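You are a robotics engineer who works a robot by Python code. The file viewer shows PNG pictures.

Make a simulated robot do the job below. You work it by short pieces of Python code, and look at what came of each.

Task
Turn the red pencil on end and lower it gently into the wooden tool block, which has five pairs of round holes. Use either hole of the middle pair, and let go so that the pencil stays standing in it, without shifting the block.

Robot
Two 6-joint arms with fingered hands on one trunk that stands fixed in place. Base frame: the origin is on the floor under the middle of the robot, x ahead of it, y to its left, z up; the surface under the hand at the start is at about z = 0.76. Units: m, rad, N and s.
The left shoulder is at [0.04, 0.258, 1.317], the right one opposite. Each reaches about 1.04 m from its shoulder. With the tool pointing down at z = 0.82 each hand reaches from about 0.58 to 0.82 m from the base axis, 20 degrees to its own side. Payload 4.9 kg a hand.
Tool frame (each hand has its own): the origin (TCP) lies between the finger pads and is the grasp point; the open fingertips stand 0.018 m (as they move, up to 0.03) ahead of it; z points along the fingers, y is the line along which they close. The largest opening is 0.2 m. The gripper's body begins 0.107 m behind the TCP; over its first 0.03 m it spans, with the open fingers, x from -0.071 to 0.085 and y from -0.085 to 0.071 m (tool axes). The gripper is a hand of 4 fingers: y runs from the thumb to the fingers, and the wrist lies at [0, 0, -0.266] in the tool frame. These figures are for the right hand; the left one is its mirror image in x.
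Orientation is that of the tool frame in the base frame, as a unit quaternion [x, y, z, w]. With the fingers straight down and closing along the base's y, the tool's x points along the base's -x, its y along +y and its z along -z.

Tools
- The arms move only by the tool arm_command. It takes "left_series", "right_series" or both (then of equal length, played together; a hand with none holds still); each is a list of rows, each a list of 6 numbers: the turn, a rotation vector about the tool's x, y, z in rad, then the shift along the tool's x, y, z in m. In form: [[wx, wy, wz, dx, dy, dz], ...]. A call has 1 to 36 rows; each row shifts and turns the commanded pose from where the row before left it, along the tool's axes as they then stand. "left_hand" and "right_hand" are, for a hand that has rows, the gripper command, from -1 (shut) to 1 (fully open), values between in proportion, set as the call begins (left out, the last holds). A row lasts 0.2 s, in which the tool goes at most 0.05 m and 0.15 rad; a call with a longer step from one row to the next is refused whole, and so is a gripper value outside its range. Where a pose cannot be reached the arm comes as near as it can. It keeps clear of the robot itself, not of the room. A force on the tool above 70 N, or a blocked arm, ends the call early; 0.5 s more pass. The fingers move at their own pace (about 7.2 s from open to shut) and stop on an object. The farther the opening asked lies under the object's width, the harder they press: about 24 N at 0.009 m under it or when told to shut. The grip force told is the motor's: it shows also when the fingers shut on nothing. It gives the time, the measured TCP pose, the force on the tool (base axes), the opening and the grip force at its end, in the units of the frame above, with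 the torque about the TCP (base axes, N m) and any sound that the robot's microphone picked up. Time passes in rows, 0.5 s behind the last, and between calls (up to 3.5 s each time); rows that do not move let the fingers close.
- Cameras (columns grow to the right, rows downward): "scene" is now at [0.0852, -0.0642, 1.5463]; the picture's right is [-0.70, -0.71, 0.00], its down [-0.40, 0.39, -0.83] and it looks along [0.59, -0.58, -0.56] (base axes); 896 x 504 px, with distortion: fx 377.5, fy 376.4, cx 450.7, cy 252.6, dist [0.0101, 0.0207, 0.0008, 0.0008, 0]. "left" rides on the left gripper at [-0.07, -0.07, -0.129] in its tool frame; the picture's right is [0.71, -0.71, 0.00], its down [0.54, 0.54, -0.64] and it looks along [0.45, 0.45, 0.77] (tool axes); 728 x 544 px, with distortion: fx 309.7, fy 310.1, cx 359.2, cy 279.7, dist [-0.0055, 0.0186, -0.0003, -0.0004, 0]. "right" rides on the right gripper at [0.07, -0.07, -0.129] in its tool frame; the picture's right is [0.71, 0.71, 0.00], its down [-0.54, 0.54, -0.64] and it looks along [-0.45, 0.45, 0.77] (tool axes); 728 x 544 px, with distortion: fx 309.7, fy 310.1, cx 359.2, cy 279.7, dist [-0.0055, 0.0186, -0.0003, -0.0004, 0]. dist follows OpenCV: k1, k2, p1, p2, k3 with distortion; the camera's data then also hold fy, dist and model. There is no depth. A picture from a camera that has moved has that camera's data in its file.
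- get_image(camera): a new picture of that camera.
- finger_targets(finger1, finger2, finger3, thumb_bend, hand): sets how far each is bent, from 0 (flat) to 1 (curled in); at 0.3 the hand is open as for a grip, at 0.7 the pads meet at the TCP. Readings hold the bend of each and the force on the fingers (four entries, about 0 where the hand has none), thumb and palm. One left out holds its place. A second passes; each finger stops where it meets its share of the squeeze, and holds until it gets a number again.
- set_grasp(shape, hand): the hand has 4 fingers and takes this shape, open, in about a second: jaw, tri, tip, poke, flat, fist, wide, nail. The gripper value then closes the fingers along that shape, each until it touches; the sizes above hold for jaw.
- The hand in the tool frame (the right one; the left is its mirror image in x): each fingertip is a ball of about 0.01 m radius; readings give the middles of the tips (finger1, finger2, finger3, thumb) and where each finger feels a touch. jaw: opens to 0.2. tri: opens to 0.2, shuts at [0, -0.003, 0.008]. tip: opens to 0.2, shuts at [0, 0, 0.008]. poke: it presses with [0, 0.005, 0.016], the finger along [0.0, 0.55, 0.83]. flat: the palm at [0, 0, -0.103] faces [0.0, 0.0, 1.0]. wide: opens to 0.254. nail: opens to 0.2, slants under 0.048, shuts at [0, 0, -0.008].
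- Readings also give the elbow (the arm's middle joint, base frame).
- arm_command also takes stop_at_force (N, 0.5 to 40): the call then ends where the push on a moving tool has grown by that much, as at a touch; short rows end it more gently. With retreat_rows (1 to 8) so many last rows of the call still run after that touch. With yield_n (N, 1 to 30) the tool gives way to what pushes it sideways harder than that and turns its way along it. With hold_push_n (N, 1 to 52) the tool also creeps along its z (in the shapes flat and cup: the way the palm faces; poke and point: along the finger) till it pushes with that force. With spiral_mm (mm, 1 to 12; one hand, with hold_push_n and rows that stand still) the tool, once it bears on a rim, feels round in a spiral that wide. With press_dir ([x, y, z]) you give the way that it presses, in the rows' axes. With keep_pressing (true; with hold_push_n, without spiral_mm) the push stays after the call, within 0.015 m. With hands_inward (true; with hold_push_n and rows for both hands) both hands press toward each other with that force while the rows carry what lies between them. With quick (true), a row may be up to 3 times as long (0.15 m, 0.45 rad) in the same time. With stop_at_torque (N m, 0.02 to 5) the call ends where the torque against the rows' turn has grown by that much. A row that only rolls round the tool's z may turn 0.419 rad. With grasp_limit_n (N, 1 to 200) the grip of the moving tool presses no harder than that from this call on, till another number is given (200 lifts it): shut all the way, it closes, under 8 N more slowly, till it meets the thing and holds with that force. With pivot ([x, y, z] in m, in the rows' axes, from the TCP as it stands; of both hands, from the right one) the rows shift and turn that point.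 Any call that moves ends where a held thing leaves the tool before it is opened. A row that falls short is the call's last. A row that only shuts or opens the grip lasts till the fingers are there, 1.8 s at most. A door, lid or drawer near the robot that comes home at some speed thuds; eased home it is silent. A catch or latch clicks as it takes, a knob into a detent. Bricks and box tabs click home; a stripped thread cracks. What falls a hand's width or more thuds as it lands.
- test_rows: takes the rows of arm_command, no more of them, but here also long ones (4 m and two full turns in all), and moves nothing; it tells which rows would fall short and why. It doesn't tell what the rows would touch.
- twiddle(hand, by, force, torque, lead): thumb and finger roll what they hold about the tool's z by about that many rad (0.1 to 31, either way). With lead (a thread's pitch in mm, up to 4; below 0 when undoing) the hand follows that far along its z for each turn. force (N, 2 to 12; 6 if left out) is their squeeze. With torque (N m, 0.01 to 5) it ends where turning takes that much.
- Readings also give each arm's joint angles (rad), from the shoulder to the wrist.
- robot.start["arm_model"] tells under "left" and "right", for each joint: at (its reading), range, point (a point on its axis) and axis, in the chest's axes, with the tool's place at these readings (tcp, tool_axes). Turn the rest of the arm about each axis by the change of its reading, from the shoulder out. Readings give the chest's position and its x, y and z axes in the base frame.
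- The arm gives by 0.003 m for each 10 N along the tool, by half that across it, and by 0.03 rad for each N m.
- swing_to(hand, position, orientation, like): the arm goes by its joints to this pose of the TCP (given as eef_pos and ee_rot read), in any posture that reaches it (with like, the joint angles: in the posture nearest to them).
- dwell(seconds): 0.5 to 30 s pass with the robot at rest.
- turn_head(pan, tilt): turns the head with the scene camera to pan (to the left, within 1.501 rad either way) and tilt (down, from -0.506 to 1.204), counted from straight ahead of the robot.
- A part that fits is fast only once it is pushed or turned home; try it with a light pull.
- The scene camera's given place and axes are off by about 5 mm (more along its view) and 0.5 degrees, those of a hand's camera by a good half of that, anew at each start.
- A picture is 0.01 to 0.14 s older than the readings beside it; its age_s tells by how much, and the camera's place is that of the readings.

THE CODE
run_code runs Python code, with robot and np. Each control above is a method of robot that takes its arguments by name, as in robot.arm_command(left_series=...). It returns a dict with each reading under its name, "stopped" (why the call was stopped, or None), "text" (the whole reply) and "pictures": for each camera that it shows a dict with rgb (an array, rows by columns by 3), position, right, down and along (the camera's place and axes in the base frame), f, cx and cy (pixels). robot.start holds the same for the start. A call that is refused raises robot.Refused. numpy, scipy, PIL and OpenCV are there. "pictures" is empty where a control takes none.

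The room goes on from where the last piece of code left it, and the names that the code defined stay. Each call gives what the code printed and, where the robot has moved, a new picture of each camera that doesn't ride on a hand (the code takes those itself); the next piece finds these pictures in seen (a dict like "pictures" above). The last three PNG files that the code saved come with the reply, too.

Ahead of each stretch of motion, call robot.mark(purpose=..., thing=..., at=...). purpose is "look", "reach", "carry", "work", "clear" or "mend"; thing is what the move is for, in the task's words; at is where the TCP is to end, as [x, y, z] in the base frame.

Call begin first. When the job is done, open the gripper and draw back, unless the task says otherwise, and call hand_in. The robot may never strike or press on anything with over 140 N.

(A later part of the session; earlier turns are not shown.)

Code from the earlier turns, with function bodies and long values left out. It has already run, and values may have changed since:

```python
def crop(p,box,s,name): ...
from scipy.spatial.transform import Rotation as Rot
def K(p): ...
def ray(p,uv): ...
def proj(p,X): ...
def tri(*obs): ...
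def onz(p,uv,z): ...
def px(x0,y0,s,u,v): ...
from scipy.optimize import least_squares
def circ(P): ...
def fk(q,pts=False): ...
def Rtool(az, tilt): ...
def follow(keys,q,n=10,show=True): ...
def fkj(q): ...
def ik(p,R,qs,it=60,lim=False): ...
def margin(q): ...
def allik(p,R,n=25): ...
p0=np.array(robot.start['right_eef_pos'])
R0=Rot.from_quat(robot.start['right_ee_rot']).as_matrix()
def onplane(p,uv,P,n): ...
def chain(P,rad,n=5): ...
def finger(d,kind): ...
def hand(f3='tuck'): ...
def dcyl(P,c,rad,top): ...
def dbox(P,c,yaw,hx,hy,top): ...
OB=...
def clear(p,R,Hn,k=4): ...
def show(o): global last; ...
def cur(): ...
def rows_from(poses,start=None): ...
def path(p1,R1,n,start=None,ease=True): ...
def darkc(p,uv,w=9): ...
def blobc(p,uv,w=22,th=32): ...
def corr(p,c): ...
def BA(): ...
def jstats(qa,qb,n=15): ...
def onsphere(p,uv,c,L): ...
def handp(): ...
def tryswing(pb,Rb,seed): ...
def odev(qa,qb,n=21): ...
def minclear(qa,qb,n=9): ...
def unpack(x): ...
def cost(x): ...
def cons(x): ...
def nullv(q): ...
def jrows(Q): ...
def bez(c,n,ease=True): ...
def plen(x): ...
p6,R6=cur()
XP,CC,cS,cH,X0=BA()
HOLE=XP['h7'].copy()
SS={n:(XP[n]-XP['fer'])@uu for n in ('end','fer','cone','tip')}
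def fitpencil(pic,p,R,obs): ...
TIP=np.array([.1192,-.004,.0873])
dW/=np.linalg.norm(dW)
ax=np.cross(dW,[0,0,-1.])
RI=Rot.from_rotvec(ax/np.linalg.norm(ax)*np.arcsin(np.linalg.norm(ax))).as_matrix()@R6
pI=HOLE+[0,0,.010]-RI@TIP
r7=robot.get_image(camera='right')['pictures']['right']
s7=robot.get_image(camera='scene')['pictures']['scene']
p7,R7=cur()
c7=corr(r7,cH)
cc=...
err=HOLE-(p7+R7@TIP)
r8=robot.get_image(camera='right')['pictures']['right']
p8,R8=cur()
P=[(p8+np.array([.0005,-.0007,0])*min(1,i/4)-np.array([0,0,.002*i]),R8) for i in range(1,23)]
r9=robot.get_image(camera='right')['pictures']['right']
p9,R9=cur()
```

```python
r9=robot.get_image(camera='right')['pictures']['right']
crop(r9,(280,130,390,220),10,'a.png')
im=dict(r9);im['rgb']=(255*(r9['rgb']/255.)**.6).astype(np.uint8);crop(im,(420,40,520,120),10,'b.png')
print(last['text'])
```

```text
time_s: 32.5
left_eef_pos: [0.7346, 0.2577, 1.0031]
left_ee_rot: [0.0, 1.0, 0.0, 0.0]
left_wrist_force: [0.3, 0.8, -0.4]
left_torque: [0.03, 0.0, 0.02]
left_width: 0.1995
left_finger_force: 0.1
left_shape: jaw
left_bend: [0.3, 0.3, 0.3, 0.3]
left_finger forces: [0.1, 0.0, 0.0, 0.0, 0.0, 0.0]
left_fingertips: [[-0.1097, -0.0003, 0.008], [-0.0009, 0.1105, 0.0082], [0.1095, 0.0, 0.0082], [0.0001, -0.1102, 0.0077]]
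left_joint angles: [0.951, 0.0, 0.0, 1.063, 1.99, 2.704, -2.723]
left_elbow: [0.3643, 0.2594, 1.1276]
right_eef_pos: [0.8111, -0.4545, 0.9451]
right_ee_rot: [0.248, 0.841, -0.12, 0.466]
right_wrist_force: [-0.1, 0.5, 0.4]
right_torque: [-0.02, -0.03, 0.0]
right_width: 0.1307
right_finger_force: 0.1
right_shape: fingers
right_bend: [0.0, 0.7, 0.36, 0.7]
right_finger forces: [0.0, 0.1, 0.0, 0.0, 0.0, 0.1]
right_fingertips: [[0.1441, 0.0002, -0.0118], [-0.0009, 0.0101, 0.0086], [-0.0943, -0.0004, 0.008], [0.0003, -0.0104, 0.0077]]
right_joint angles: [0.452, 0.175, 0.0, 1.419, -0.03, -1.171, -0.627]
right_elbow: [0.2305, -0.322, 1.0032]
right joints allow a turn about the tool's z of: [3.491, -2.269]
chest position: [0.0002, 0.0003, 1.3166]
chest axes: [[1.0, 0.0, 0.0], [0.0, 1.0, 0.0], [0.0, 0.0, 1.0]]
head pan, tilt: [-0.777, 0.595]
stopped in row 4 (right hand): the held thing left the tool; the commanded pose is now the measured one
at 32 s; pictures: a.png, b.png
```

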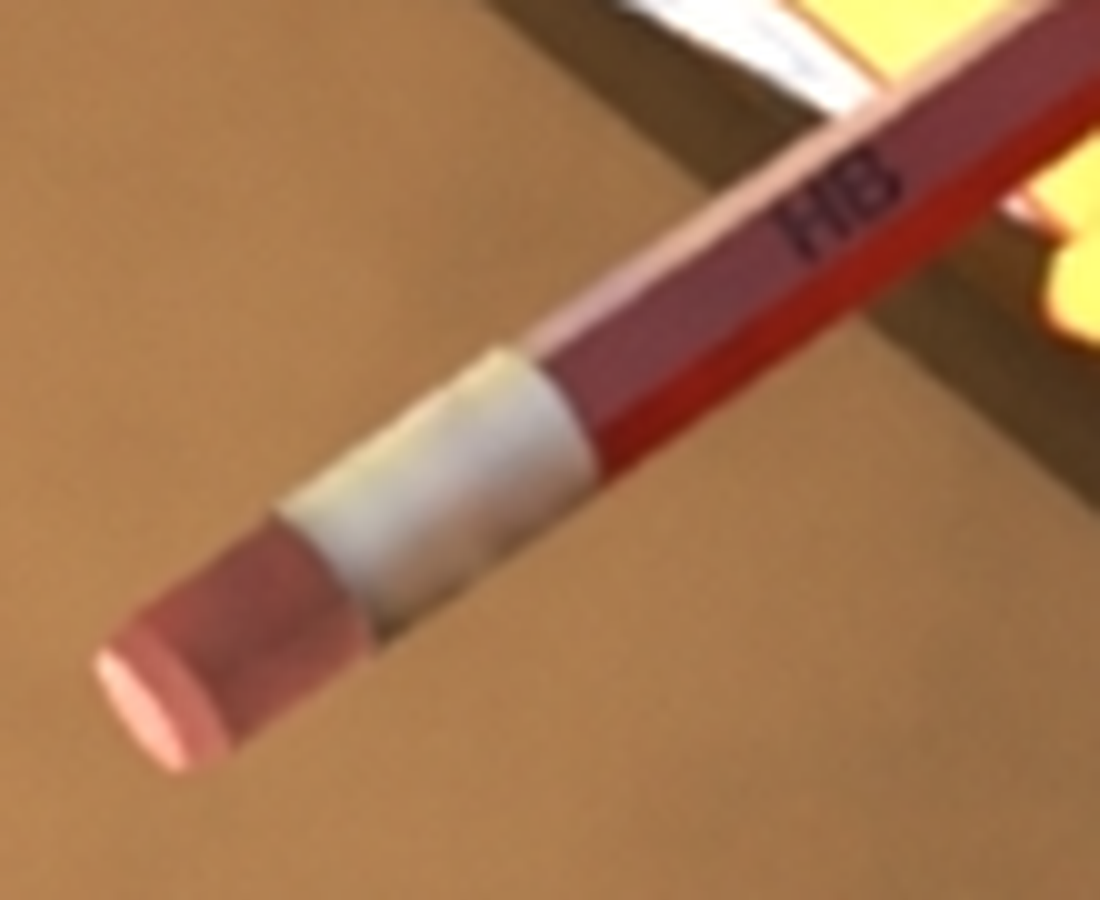

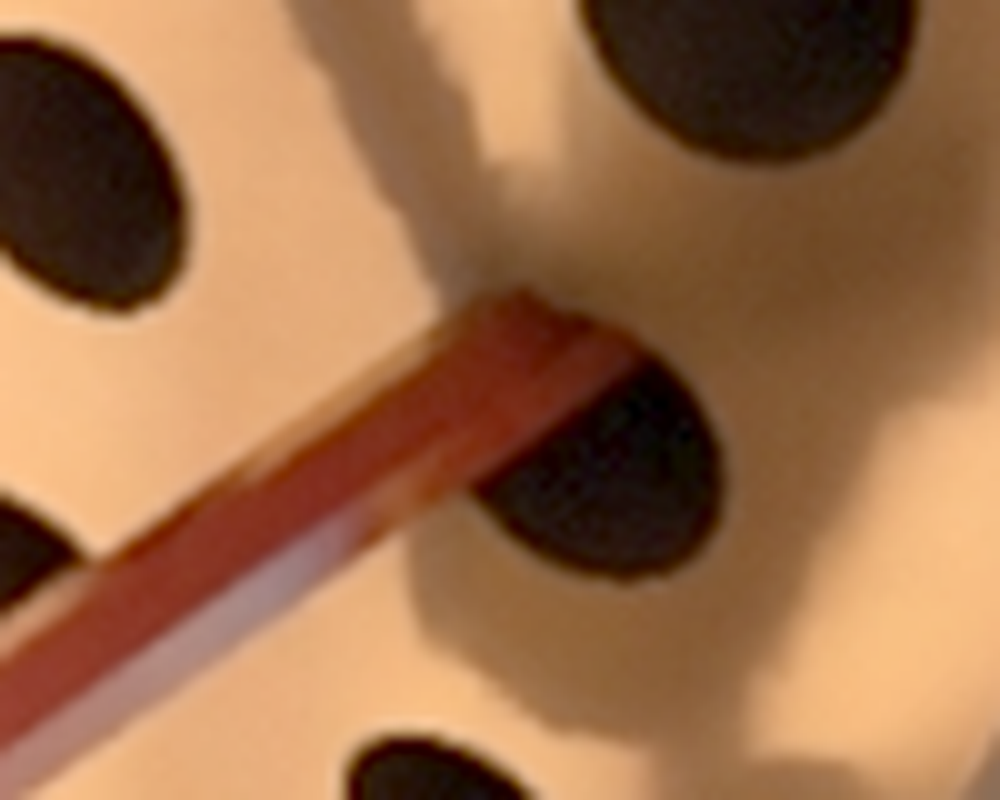

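```python
c9=corr(r9,cH)
E=onz(c9,px(420,40,10,520,370),HOLE[2]);print(E-HOLE)
obs={'end':px(280,130,10,138,708),'fer':px(280,130,10,552,417)}
def f(x):
    d=np.array([x[0],x[1],-1]);d/=np.linalg.norm(d);F=E-d*x[2]
    return np.concatenate([proj(c9,F+d*SS[n])[0]-uv for n,uv in obs.items()])
s=least_squares(f,[0,0,.1],x_scale=.01);d=np.array([s.x[0],s.x[1],-1]);d/=np.linalg.norm(d);F=E-d*s.x[2]
print(s.fun,'dir',d,'lean',np.degrees(np.arccos(-d[2])),'tip',F+d*SS['tip']-HOLE,'top',F+d*SS['end'],'top in tool',R9.T@(F+d*SS['end']-p9))
for n,a in (('h6',(791,60)),('h9',(730,237)),('h8',(744,197)),('h2',(682,91))):
    print(n,onz(c9,darkc(r9,px(0,0,1.6,*a),24 if n=='h6' else 17)[0],XP[n][2])-XP[n])
```

```text
[-0.0028 -0.0055  0.    ]
[-0.0995 -0.1441  0.1299  0.188 ] dir [ 0.3009  0.211  -0.93  ] lean 21.56330177918719 tip [ 0.0136  0.006  -0.0506] top [ 0.7804 -0.4898  0.9387] top in tool [ 0.0082 -0.0464 -0.0035]
h6 [-0.0001 -0.0001  0.    ]
h9 [-0.     -0.0004  0.    ]
h8 [0.0005 0.0003 0.    ]
h2 [ 0.0004 -0.0004  0.    ]
at 32 s; pictures: none, as the robot has not moved
```

```python
w=-d
def regrip_R(w,R):
    y=R[:,1]-w*(R[:,1]@w);y/=np.linalg.norm(y);ax=np.cross(R[:,1],y)
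    return Rot.from_rotvec(ax/np.linalg.norm(ax)*np.arcsin(np.linalg.norm(ax))).as_matrix()@R
def upright(w):
    ax=np.cross(w,[0,0,1.]);return Rot.from_rotvec(ax/np.linalg.norm(ax)*np.arcsin(np.linalg.norm(ax))).as_matrix()
RR=regrip_R(w,R9);PIN2=F+d*.011;PC=np.array([0,0,.007])
G2=PIN2-RR@PC;print(G2,'pencil in tool',RR.T@d,clear(G2,RR,hand('wide'),4))
RU=upright(w)@RR;pU=HOLE+[0,0,-.052+.1405]-RU@PC;print(pU,clear(pU,RU,hand('wide'),4))
pre=G2+w*.055;print(pre)
robot.mark(purpose='mend',thing='red pencil',at=G2.tolist())
rw1=rows_from(path(p9+[-.004,.003,.022],R9,3))
allrows=rows_from(path(p9+[-.004,.003,.022],R9,3)+[(pre,RR),(G2,RR),(pU,RU)])
t_=robot.test_rows(right_series=allrows)['text'];print(t_)
assert 'every row is in reach' in t_ and clear(G2,RR,hand('wide'),1)[0][0]>.012
show(robot.arm_command(right_series=rw1))
show(robot.arm_command(right_series=rows_from(path(pre,RR,6)),right_hand=-0.64,grasp_limit_n=6))
r10=robot.get_image(camera='right')['pictures']['right'];crop(r10,(0,0,728,544),1.6,'b.png');crop(r10,(350,130,460,240),9,'c.png')
```

```text
[ 0.7849 -0.4808  0.9102] pencil in tool [0.7525 0.     0.6586] [(0.027, 'f1', 'block'), (0.028, 'f1', 'table'), (0.043, 'f1', 'jar'), (0.046, 'f1', 'lid')]
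[ 0.8148 -0.4562  0.9198] [(0.029, 'f1', 'block'), (0.047, 'f1', 'table'), (0.059, 'f1', 'jar'), (0.059, 'f1', 'lid')]
[ 0.7684 -0.4924  0.9614]
every row is in reach
right fingertips at the last pose, as now bent (base frame): [[0.726, -0.403, 0.819], [0.825, -0.45, 0.915], [0.874, -0.491, 0.986], [0.815, -0.467, 0.915]]
stopped None
time_s: 33.4
right_eef_pos: [0.8076, -0.4509, 0.9672]
right_ee_rot: [0.248, 0.841, -0.12, 0.466]
right_wrist_force: [0.0, -1.0, -0.1]
right_torque: [-0.01, -0.01, -0.04]
right_width: 0.1307
right_finger_force: 0.1
right_shape: fingers
right_bend: [0.0, 0.7, 0.36, 0.7]
right_finger forces: [0.1, 0.0, 0.0, 0.0, 0.1, 0.0]
right_fingertips: [[0.1441, 0.0002, -0.0118], [-0.0009, 0.0101, 0.0086], [-0.0943, -0.0004, 0.008], [0.0003, -0.0104, 0.0077]]
right_joint angles: [0.454, 0.176, 0.0, 1.473, 0.005, -1.236, -0.628]
right_elbow: [0.2305, -0.322, 1.0032]
right joints allow a turn about the tool's z of: [3.491, -2.269]
stopped None
time_s: 35.0
right_eef_pos: [0.7681, -0.4927, 0.9628]
right_ee_rot: [0.296, 0.814, 0.024, 0.499]
right_wrist_force: [0.6, 0.6, 0.1]
right_torque: [0.0, -0.01, 0.01]
right_width: 0.036
right_finger_force: 0.1
right_shape: tip
right_bend: [0.0, 0.63, 0.0, 0.63]
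right_finger forces: [0.1, 0.0, 0.0, 0.0, 0.0, 0.0]
right_fingertips: [[0.1441, 0.0002, -0.0118], [-0.0002, 0.0275, 0.0076], [-0.1463, 0.0, -0.0127], [-0.0003, -0.0278, 0.0084]]
right_joint angles: [0.271, 0.443, 0.0, 1.618, 0.37, -1.044, -0.497]
right_elbow: [0.1614, -0.4175, 1.0036]
right joints allow a turn about the tool's z of: [3.491, -2.443]
at 35 s; pictures: scene, b.png, c.png
```

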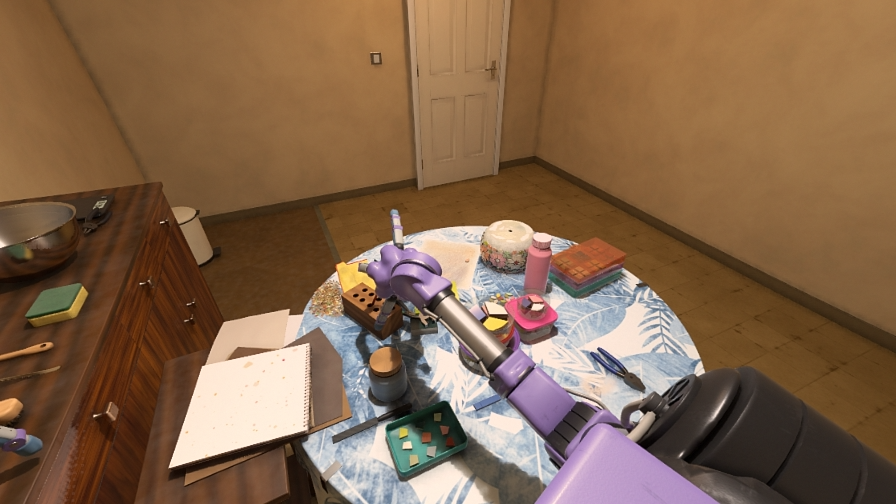

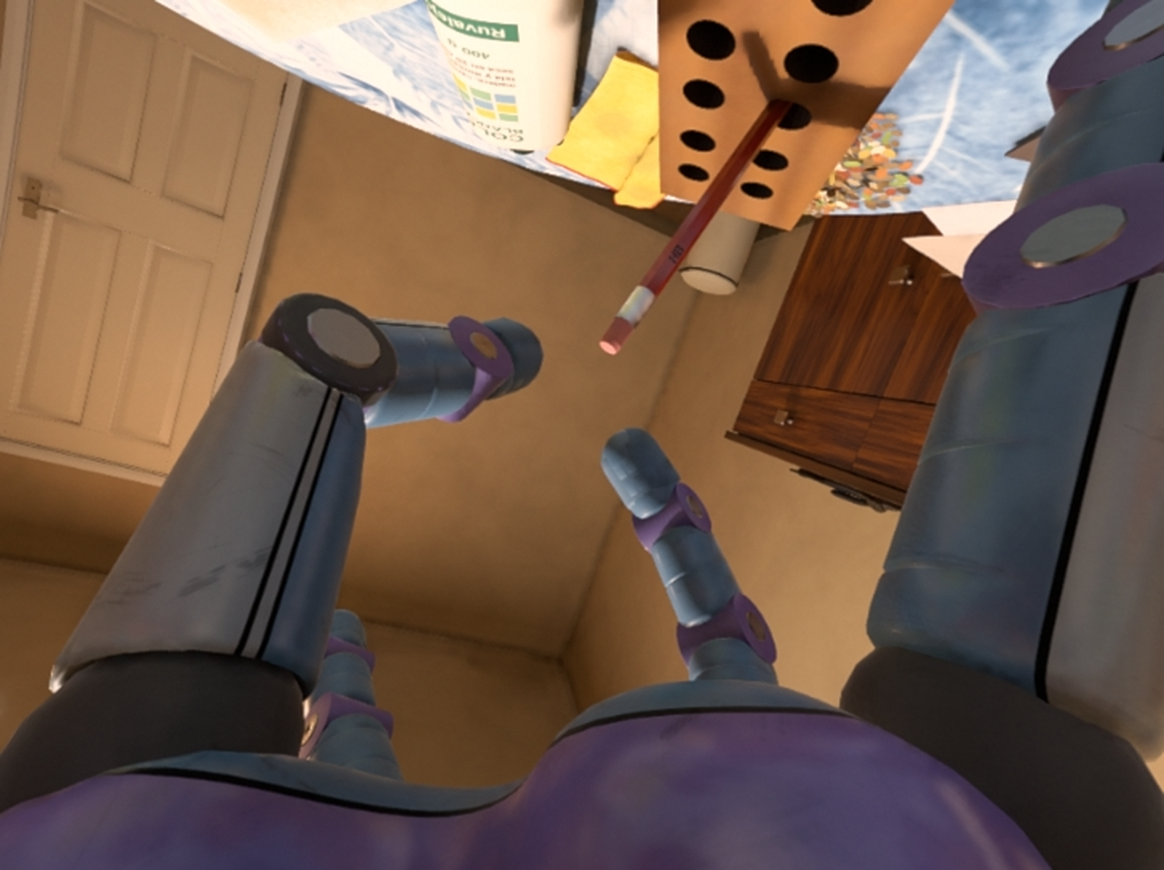

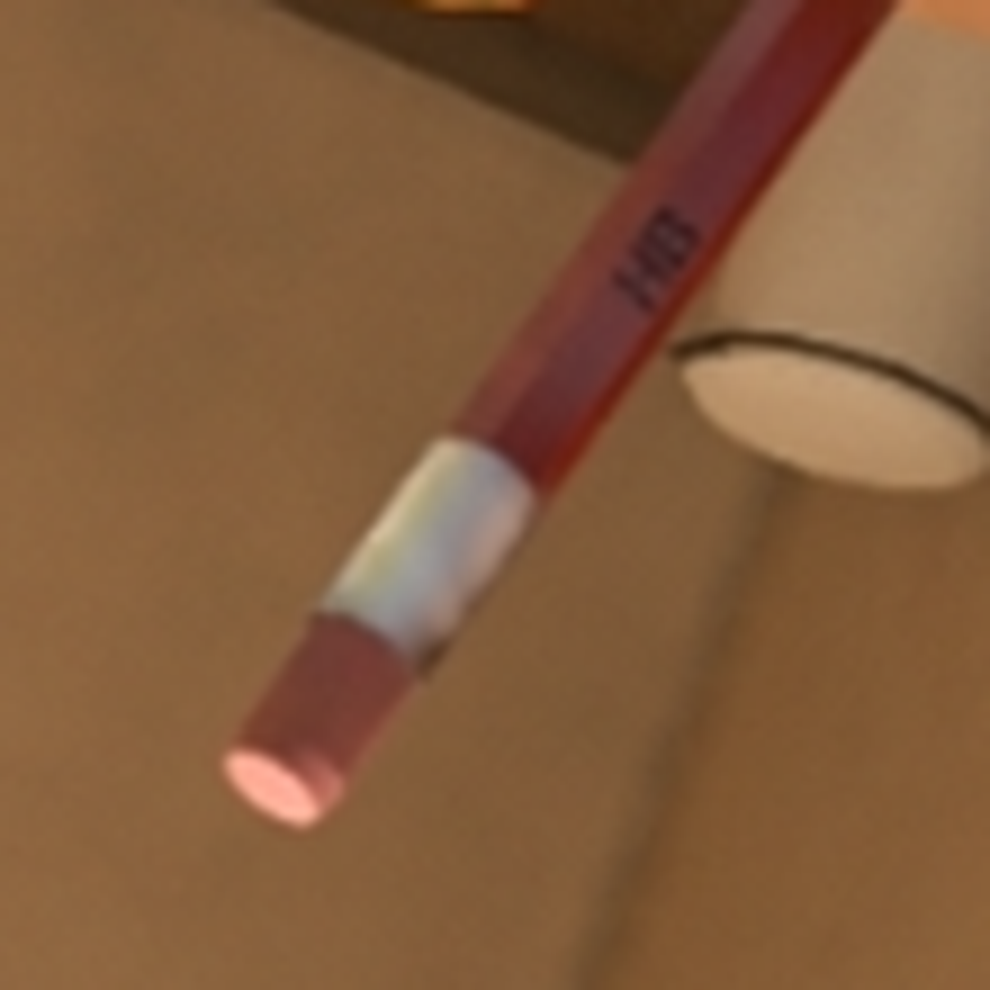

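```python
c10=corr(r10,cH);p10,R10=cur()
Xe,e1=tri((c9,obs['end']),(c10,px(350,130,9,272,790)));Xf,e2=tri((c9,obs['fer']),(c10,px(350,130,9,494,472)))
print(Xe,e1,Xf,e2,'old',F+d*SS['end'],F,np.linalg.norm(Xe-Xf))
E2=onz(c10,px(0,0,1.6,776,110),HOLE[2]);print(E-HOLE,E2-HOLE)
print(c9['position'],c10['position'])
s10=robot.get_image(camera='scene')['pictures']['scene'];crop(s10,(330,240,440,350),9,'a.png')
print((proj(corr(s10,cS),np.array([Xe,Xf,E]))+.5-[330,240])*9)
im=dict(r10);im['rgb']=(255*(r10['rgb']/255.)**.6).astype(np.uint8);crop(im,(440,30,540,110),10,'b.png')
print((proj(c10,np.array([E,HOLE]))+.5-[440,30])*10)
```

```text
[ 0.7851 -0.4916  0.9355] [0.0028, 0.0028] [ 0.7902 -0.4857  0.913 ] [0.0032, 0.0032] old [ 0.7804 -0.4898  0.9387] [ 0.7874 -0.4849  0.917 ] 0.023809280377382645
[-0.0028 -0.0055  0.    ] [-0.0004 -0.0041  0.    ]
[ 0.6543 -0.4365  0.9514] [ 0.6119 -0.4817  0.9454]
[[471.3262 314.5256]
 [452.559  375.3511]
 [375.7624 583.3468]]
[[439.3142 356.8069]
 [513.2375 410.7038]]
at 35 s; pictures: a.png, b.png
```

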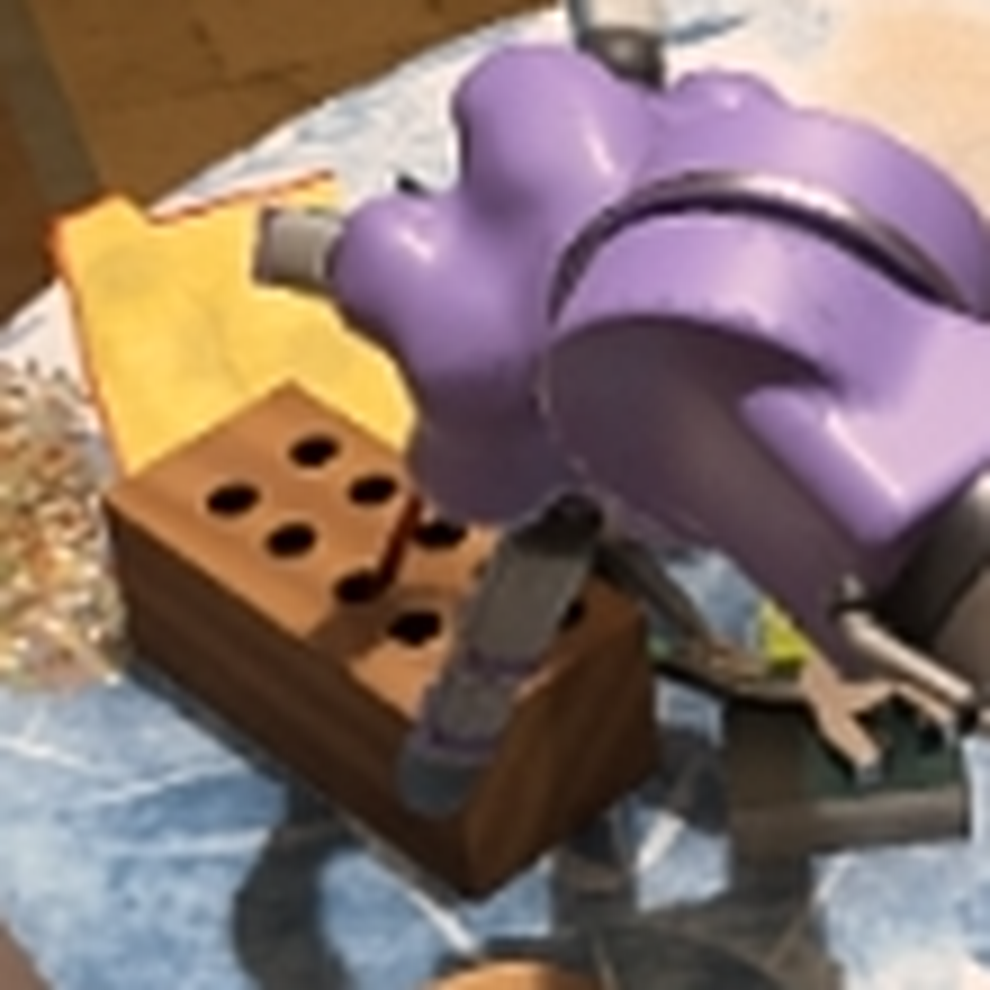

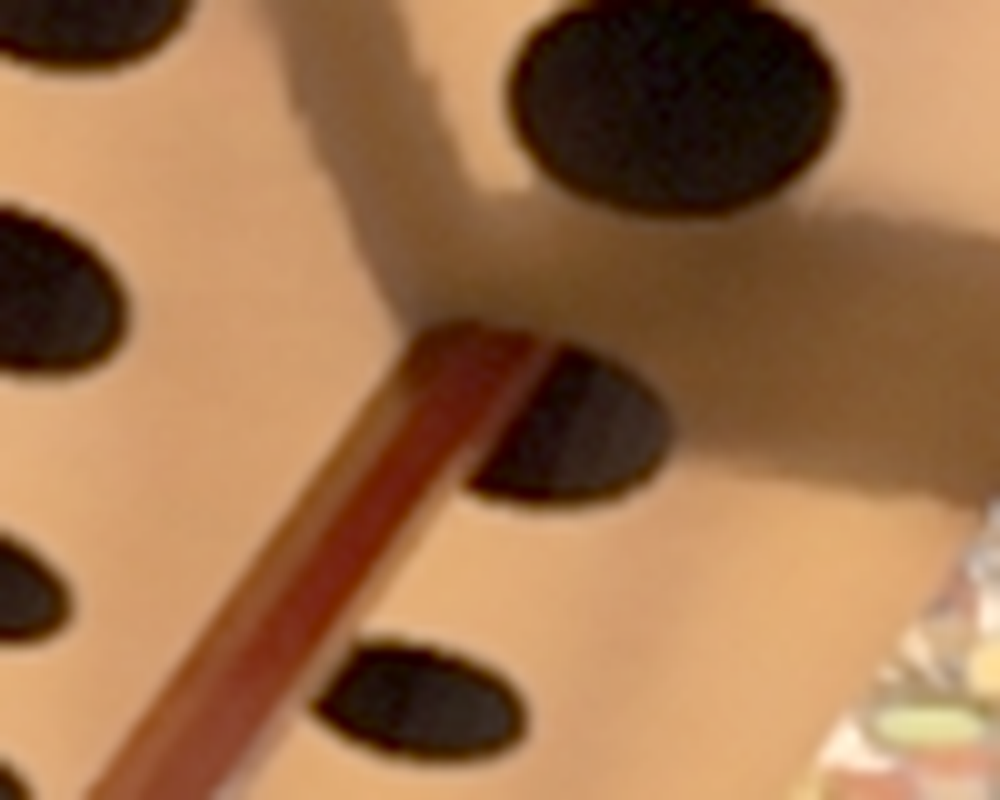

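```python
def linedist(cam,A,B,uv):
    P=proj(cam,np.linspace(A,B,30));i=min(np.argmin(np.linalg.norm(P-uv,axis=1)),28);t=P[i+1]-P[i];t/=np.linalg.norm(t);v=np.array(uv)-P[i]
    return t[0]*v[1]-t[1]*v[0]
def fitfree(pts,lines,Eobs,x0):
    def un(x):
        d=np.array([x[2],x[3],-1]);d/=np.linalg.norm(d);E=HOLE+[x[0],x[1],0];return E,d,E-d*x[4]
    def f(x):
        E,d,F=un(x);res=[(proj(c_,F+d*SS[n])[0]-uv)/.4 for c_,n,uv in pts]
        res+=[[linedist(c_,E+d*.01,F,uv)/.4] for c_,uv in lines];res+=[(proj(c_,E)[0]-uv)/1.5 for c_,uv in Eobs]
        return np.concatenate(res)
    s=least_squares(f,x0,x_scale=.01);E,d,F=un(s.x);sd=np.sqrt(np.diag(np.linalg.inv(s.jac.T@s.jac)))
    print('res',s.fun.round(1),'sd',sd,'\nE',E-HOLE,'dir',d,'lean',np.degrees(np.arccos(-d[2])),'tip',F+d*SS['tip']-HOLE,'F',F);return E,d,F
cs10=corr(s10,cS)
E,d,F=fitfree([(c10,'end',px(350,130,9,272,790)),(c10,'fer',px(350,130,9,494,472))],
  [(c10,px(440,30,10,160,790)),(c10,px(440,30,10,385,480)),(cs10,px(330,240,9,409,510)),(cs10,px(330,240,9,392,560))],[(c10,px(440,30,10,462,368))],[-.002,-.005,.3,.2,.097])
```

```text
res [ 0.9 -1.7 -1.1  1.8  0.9 -0.7 -1.8  0.8  0.5 -0.9] sd [0.0012 0.0002 0.0571 0.0051 0.0029] 
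E [-0.0038 -0.004   0.    ] dir [ 0.4061  0.2271 -0.8852] lean 27.728415440000834 tip [ 0.0181  0.0083 -0.0478] F [ 0.776 -0.485  0.913]
at 35 s; pictures: none, as the robot has not moved
```

```python
crop(im,(450,5,510,75),14,'b.png')
im9=dict(r9);im9['rgb']=(255*(r9['rgb']/255.)**.6).astype(np.uint8);crop(im9,(430,10,490,80),14,'a.png')
sh=onz(CC['r'],px(420,215,8,88,88),.76);print('end',sh,(XP['end']-sh)/(XP['end']-sh)[2])
sh=onz(CC['sc'],px(340,335,12,960,520),.76);print('end',sh,(XP['end']-sh)/(XP['end']-sh)[2])
sh=onz(CC['r1'],px(300,115,9,540,128),.765);print('tip',sh,(XP['tip']-sh)/(XP['tip']-sh)[2])
ft=p0+R0@[0,.119,.008];sh=onz(CC['r'],px(0,0,1.6,710,322),.76);print('f2',ft,sh,(ft-sh)/(ft-sh)[2])
```

```text
end [ 0.5762 -0.4323  0.76  ] [ 0.0282 -0.1175  1.    ]
end [ 0.5735 -0.4315  0.76  ] [ 0.0545 -0.1248  1.    ]
tip [ 0.6359 -0.2593  0.765 ] [-0.0124 -0.1949  1.    ]
f2 [ 0.5461 -0.4499  0.9941] [ 0.5387 -0.4305  0.76  ] [ 0.0314 -0.0829  1.    ]
at 35 s; pictures: b.png, a.png
```

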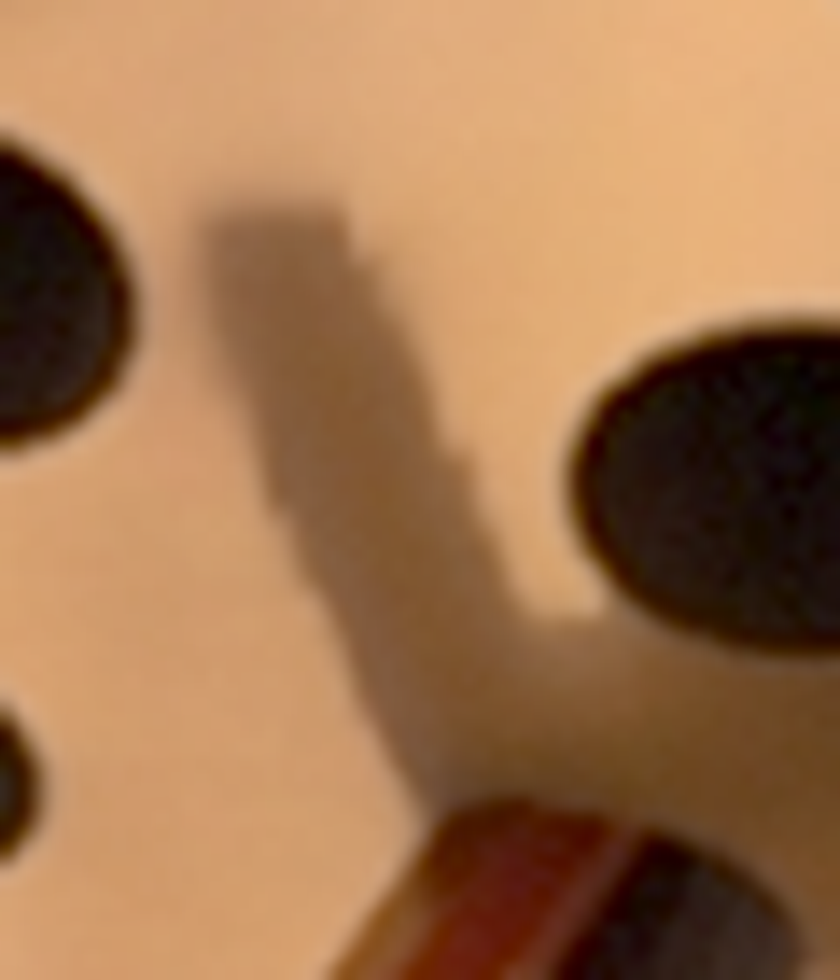

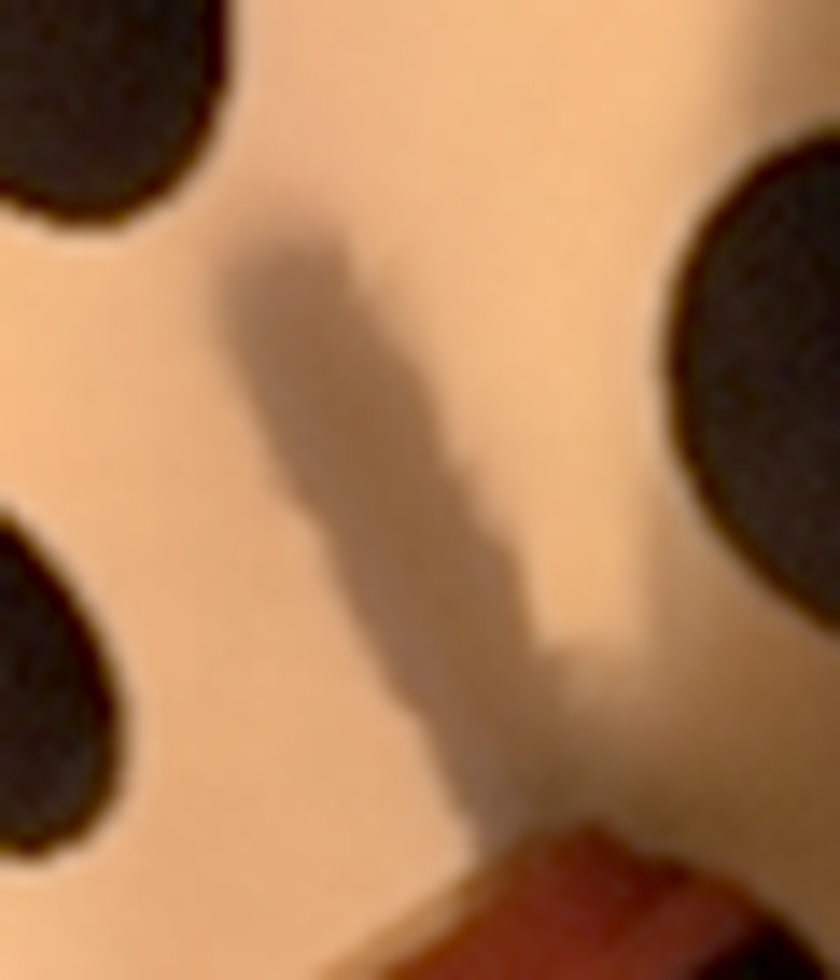

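```python
LI=np.array([.62,-.66,2.7])
def cross2(o1,d1,o2,d2):
    t=np.linalg.lstsq(np.c_[d1,-d2],o2-o1,rcond=None)[0];return o1+d1*t[0],np.linalg.norm(o1+d1*t[0]-o2-d2*t[1])
for cam,shuv,euv in ((c9,px(430,10,14,300,315),obs['end']),(c10,px(450,5,14,283,268),px(350,130,9,272,790))):
    sh=onz(cam,shuv,HOLE[2]);print(sh,*cross2(*ray(cam,euv),sh,LI-sh))
for n,a in (('h6',(811,63)),('h9',(757,190)),('h1',(711,40)),('h2',(704,94)),('h4',(694,172))):
    uv=darkc(r10,px(0,0,1.6,*a),24 if n in('h6','h1') else 17)[0];print(n,onz(c10,uv,XP[n][2])-XP[n],uv-proj(c10,XP[n])[0])
r10b=robot.get_image(camera='right')['pictures']['right'];print(r10['age_s'],r10b['age_s'],r10b['position'],r10['position']);crop(r10b,(350,130,460,240),9,'c.png')
```

```text
[ 0.7998 -0.4822  0.8267] [ 0.7888 -0.4933  0.9378] 0.0006393584420396164
[ 0.7888 -0.4806  0.8267] [ 0.7792 -0.4911  0.9331] 0.000287403783824498
h6 [0.0073 0.0034 0.    ] [ 1.0058 11.1577]
h9 [0.0018 0.0023 0.    ] [2.0987 1.7676]
h1 [0.0011 0.0013 0.    ] [1.9808 2.2881]
h2 [0.0015 0.0015 0.    ] [1.9885 2.229 ]
h4 [0.0019 0.0021 0.    ] [2.0925 1.8179]
0.1 0.1 [ 0.6084 -0.4816  0.9458] [ 0.6084 -0.4816  0.9458]
at 35 s; pictures: c.png
```

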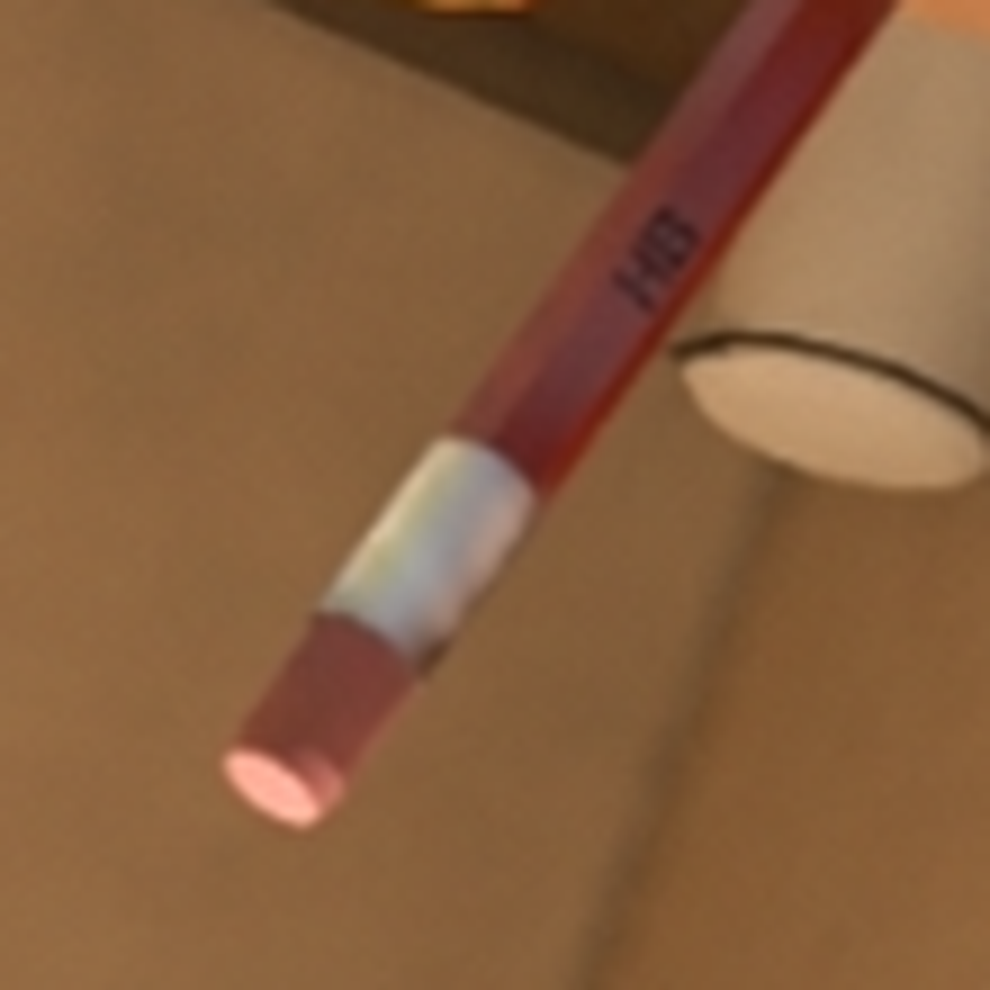

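```python
TOP=np.array([.7790,-.4915,.9328]);E=np.array([.8154,-.4635,.8267]);d=(E-TOP)/np.linalg.norm(E-TOP);w=-d
RR=regrip_R(w,R10);PIN2=TOP+d*.034;G2=PIN2-RR@PC
cl=clear(G2,RR,hand('wide'),4);print(G2,RR.T@d,cl);assert cl[0][0]>.012
robot.mark(purpose='mend',thing='red pencil',at=G2.tolist())
show(robot.arm_command(right_series=rows_from(path(G2,RR,7)),stop_at_force=4))
r11=robot.get_image(camera='right')['pictures']['right'];crop(r11,(0,0,728,544),1.6,'b.png');crop(r11,(275,190,435,330),7,'c.png')
p11,R11=cur();c11=corr(r11,cH);print(R11.T@(PIN2-p11),(proj(c11,np.array([TOP,TOP+d*.0233]))+.5-[275,190])*7)
```

```text
[ 0.7838 -0.4816  0.905 ] [0.7529 0.     0.6582] [(0.025, 'f1', 'table'), (0.029, 'f1', 'block'), (0.042, 'f1', 'jar'), (0.045, 'f1', 'lid')]
stopped None
time_s: 37.9
right_eef_pos: [0.7838, -0.4818, 0.9027]
right_ee_rot: [0.303, 0.81, 0.037, 0.501]
right_wrist_force: [1.2, 0.1, 0.0]
right_torque: [0.01, 0.01, -0.04]
right_width: 0.036
right_finger_force: 0.0
right_shape: tip
right_bend: [0.0, 0.63, 0.0, 0.63]
right_finger forces: [0.0, 0.1, 0.0, 0.1, 0.0, 0.0]
right_fingertips: [[0.1441, 0.0002, -0.0118], [-0.0002, 0.0275, 0.0076], [-0.1463, 0.0, -0.0127], [-0.0003, -0.0278, 0.0084]]
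right_joint angles: [0.276, 0.368, 0.0, 1.475, 0.269, -0.864, -0.548]
right_elbow: [0.1667, -0.3925, 0.9915]
right joints allow a turn about the tool's z of: [3.491, -2.443]
[-0.0018  0.0011  0.0058] [[325.4538 900.2968]
 [498.0227 635.053 ]]
at 38 s; pictures: scene, b.png, c.png
```

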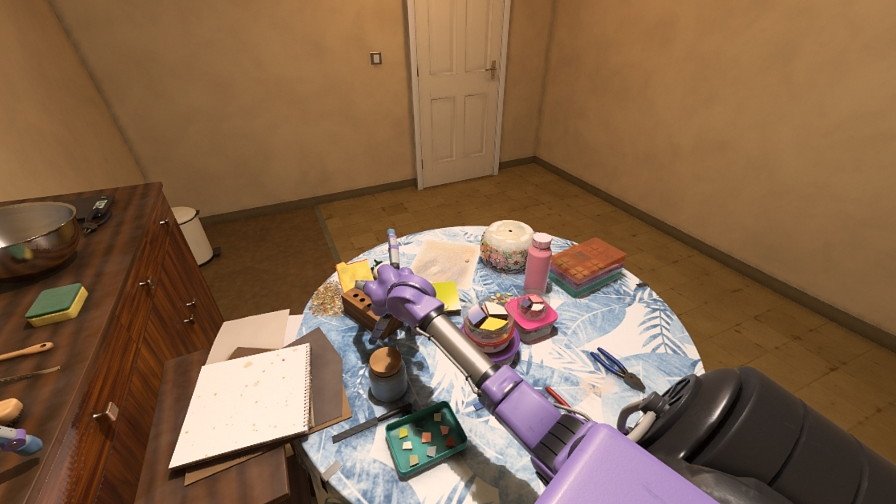

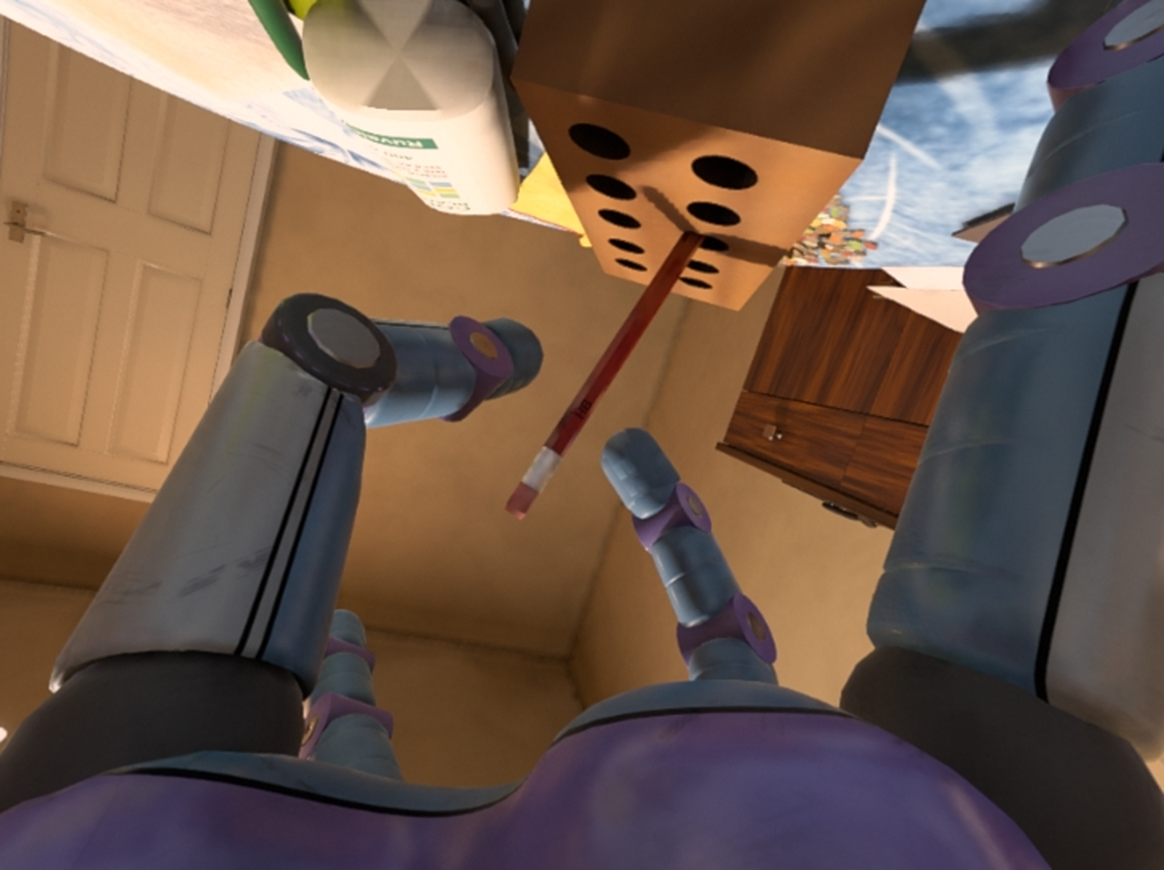

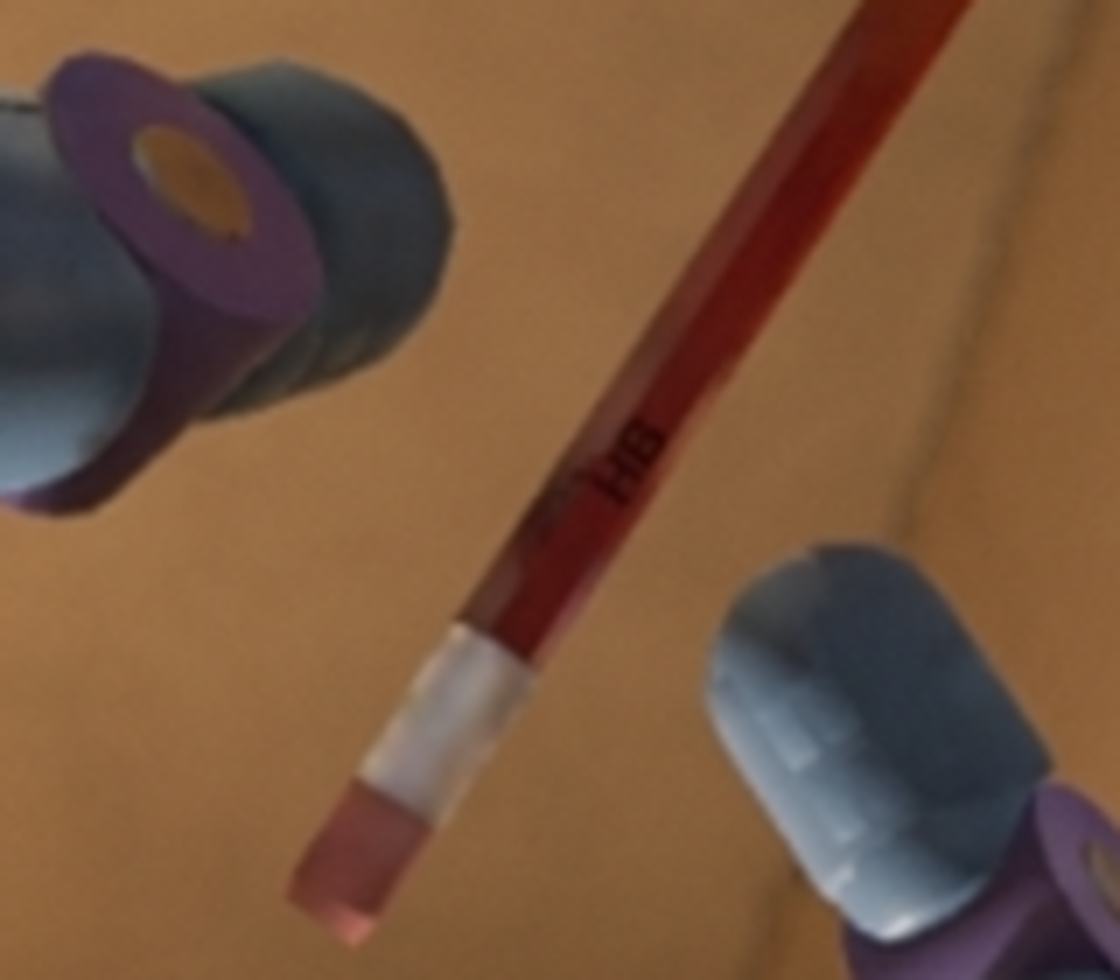

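```python
def pnp_rot(cam,pic,items):
    X=np.array([XP[n] for n,_,_ in items]);uv=np.array([darkc(pic,px(0,0,1.6,*a),w_)[0] for _,a,w_ in items])
    print((uv-proj(cam,X)).round(1).tolist())
    s=least_squares(lambda c_:np.r_[(proj(corr(cam,c_),X)-uv).ravel()/.3,c_[:3]/.001,c_[3:]/.001],np.zeros(6),x_scale=.001,loss='soft_l1');print(s.x);return corr(cam,s.x)
k10=pnp_rot(c10,r10,[('h9',(757,190),17),('h1',(711,40),24),('h2',(704,94),17),('h4',(694,172),17)])
k11=pnp_rot(c11,r11,[('h1',(611,187),20),('h2',(619,219),17),('h3',(626,246),15),('h4',(631,265),13),('h5',(724,172),26)])
uv10={'end':px(350,130,9,272,790),'fer':px(350,130,9,494,472)};uv11={'end':px(275,190,7,322,922),'fer':px(275,190,7,497,645)}
for n in uv10:
    X,e=tri((k10,uv10[n]),(k11,uv11[n]));print(n,X,e,R11.T@(X-p11))
sh=onz(k11,px(0,0,1.6,650,191),HOLE[2]);print(sh,*cross2(*ray(k11,uv11['end']),sh,LI-sh))
X=tri((k10,uv10['fer']),(k11,uv11['fer']))[0];dd=(E-X)/np.linalg.norm(E-X)
a=R11.T@(X-p11);b=R11.T@dd;print('nearest to ball centres',a+b*((np.array([0,0,.008])-a)@b),b)
```

```text
[[2.1, 1.8], [2.0, 2.3], [2.0, 2.2], [2.1, 1.8]]
[-0.0009 -0.0015  0.0004  0.0003 -0.0011 -0.0002]
[[1.0, 0.5], [1.7, 1.2], [1.6, 0.9], [1.6, 1.0], [2.8, 1.6]]
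[-0.0009 -0.0008  0.0005  0.0001 -0.0004 -0.0002]
end [ 0.7751 -0.4921  0.9325] [0.0003, 0.0003] [-0.0262 -0.0016 -0.0195]
fer [ 0.7811 -0.4865  0.9107] [0.0002, 0.0002] [-0.0079 -0.0021 -0.0051]
[ 0.7877 -0.4822  0.8267] [ 0.7781 -0.4923  0.9335] 8.995220664324782e-05
nearest to ball centres [ 0.0028 -0.0016  0.0052] [0.7222 0.0401 0.6905]
at 38 s; pictures: none, as the robot has not moved
```

```python
show(robot.arm_command(right_series=[[0,0,0,.001,-.0007,-.001]]+[[0]*6]*7,right_hand=-1,grasp_limit_n=6))
r12=robot.get_image(camera='right')['pictures']['right'];crop(r12,(0,0,728,544),1.6,'b.png');crop(r12,(275,190,435,330),7,'c.png')
```

```text
stopped None
time_s: 40.0
right_eef_pos: [0.7838, -0.4812, 0.9027]
right_ee_rot: [0.303, 0.81, 0.037, 0.501]
right_wrist_force: [1.2, 0.6, 0.5]
right_mean force: [0.23, -0.11, 0.14]
right_torque: [-0.01, 0.02, 0.02]
right_width: 0.0004
right_finger_force: 6.3
right_shape: tip
right_bend: [0.17, 0.69, 0.15, 0.7]
right_finger forces: [0.1, 5.8, 0.0, 0.0, 5.4, 0.1]
right_fingertips: [[0.1259, 0.0003, 0.0024], [0.0002, 0.0112, 0.0094], [-0.1321, 0.0003, -0.0019], [0.0, -0.0101, 0.0071]]
right_touch: [-, [0.0026, 0.0042, 0.0053], -, [0.0016, -0.003, 0.0058]]
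right_joint angles: [0.272, 0.367, 0.0, 1.48, 0.265, -0.866, -0.546]
right_elbow: [0.1664, -0.3937, 0.9902]
right joints allow a turn about the tool's z of: [3.491, -2.443]
at 40 s; pictures: scene, b.png, c.png
```

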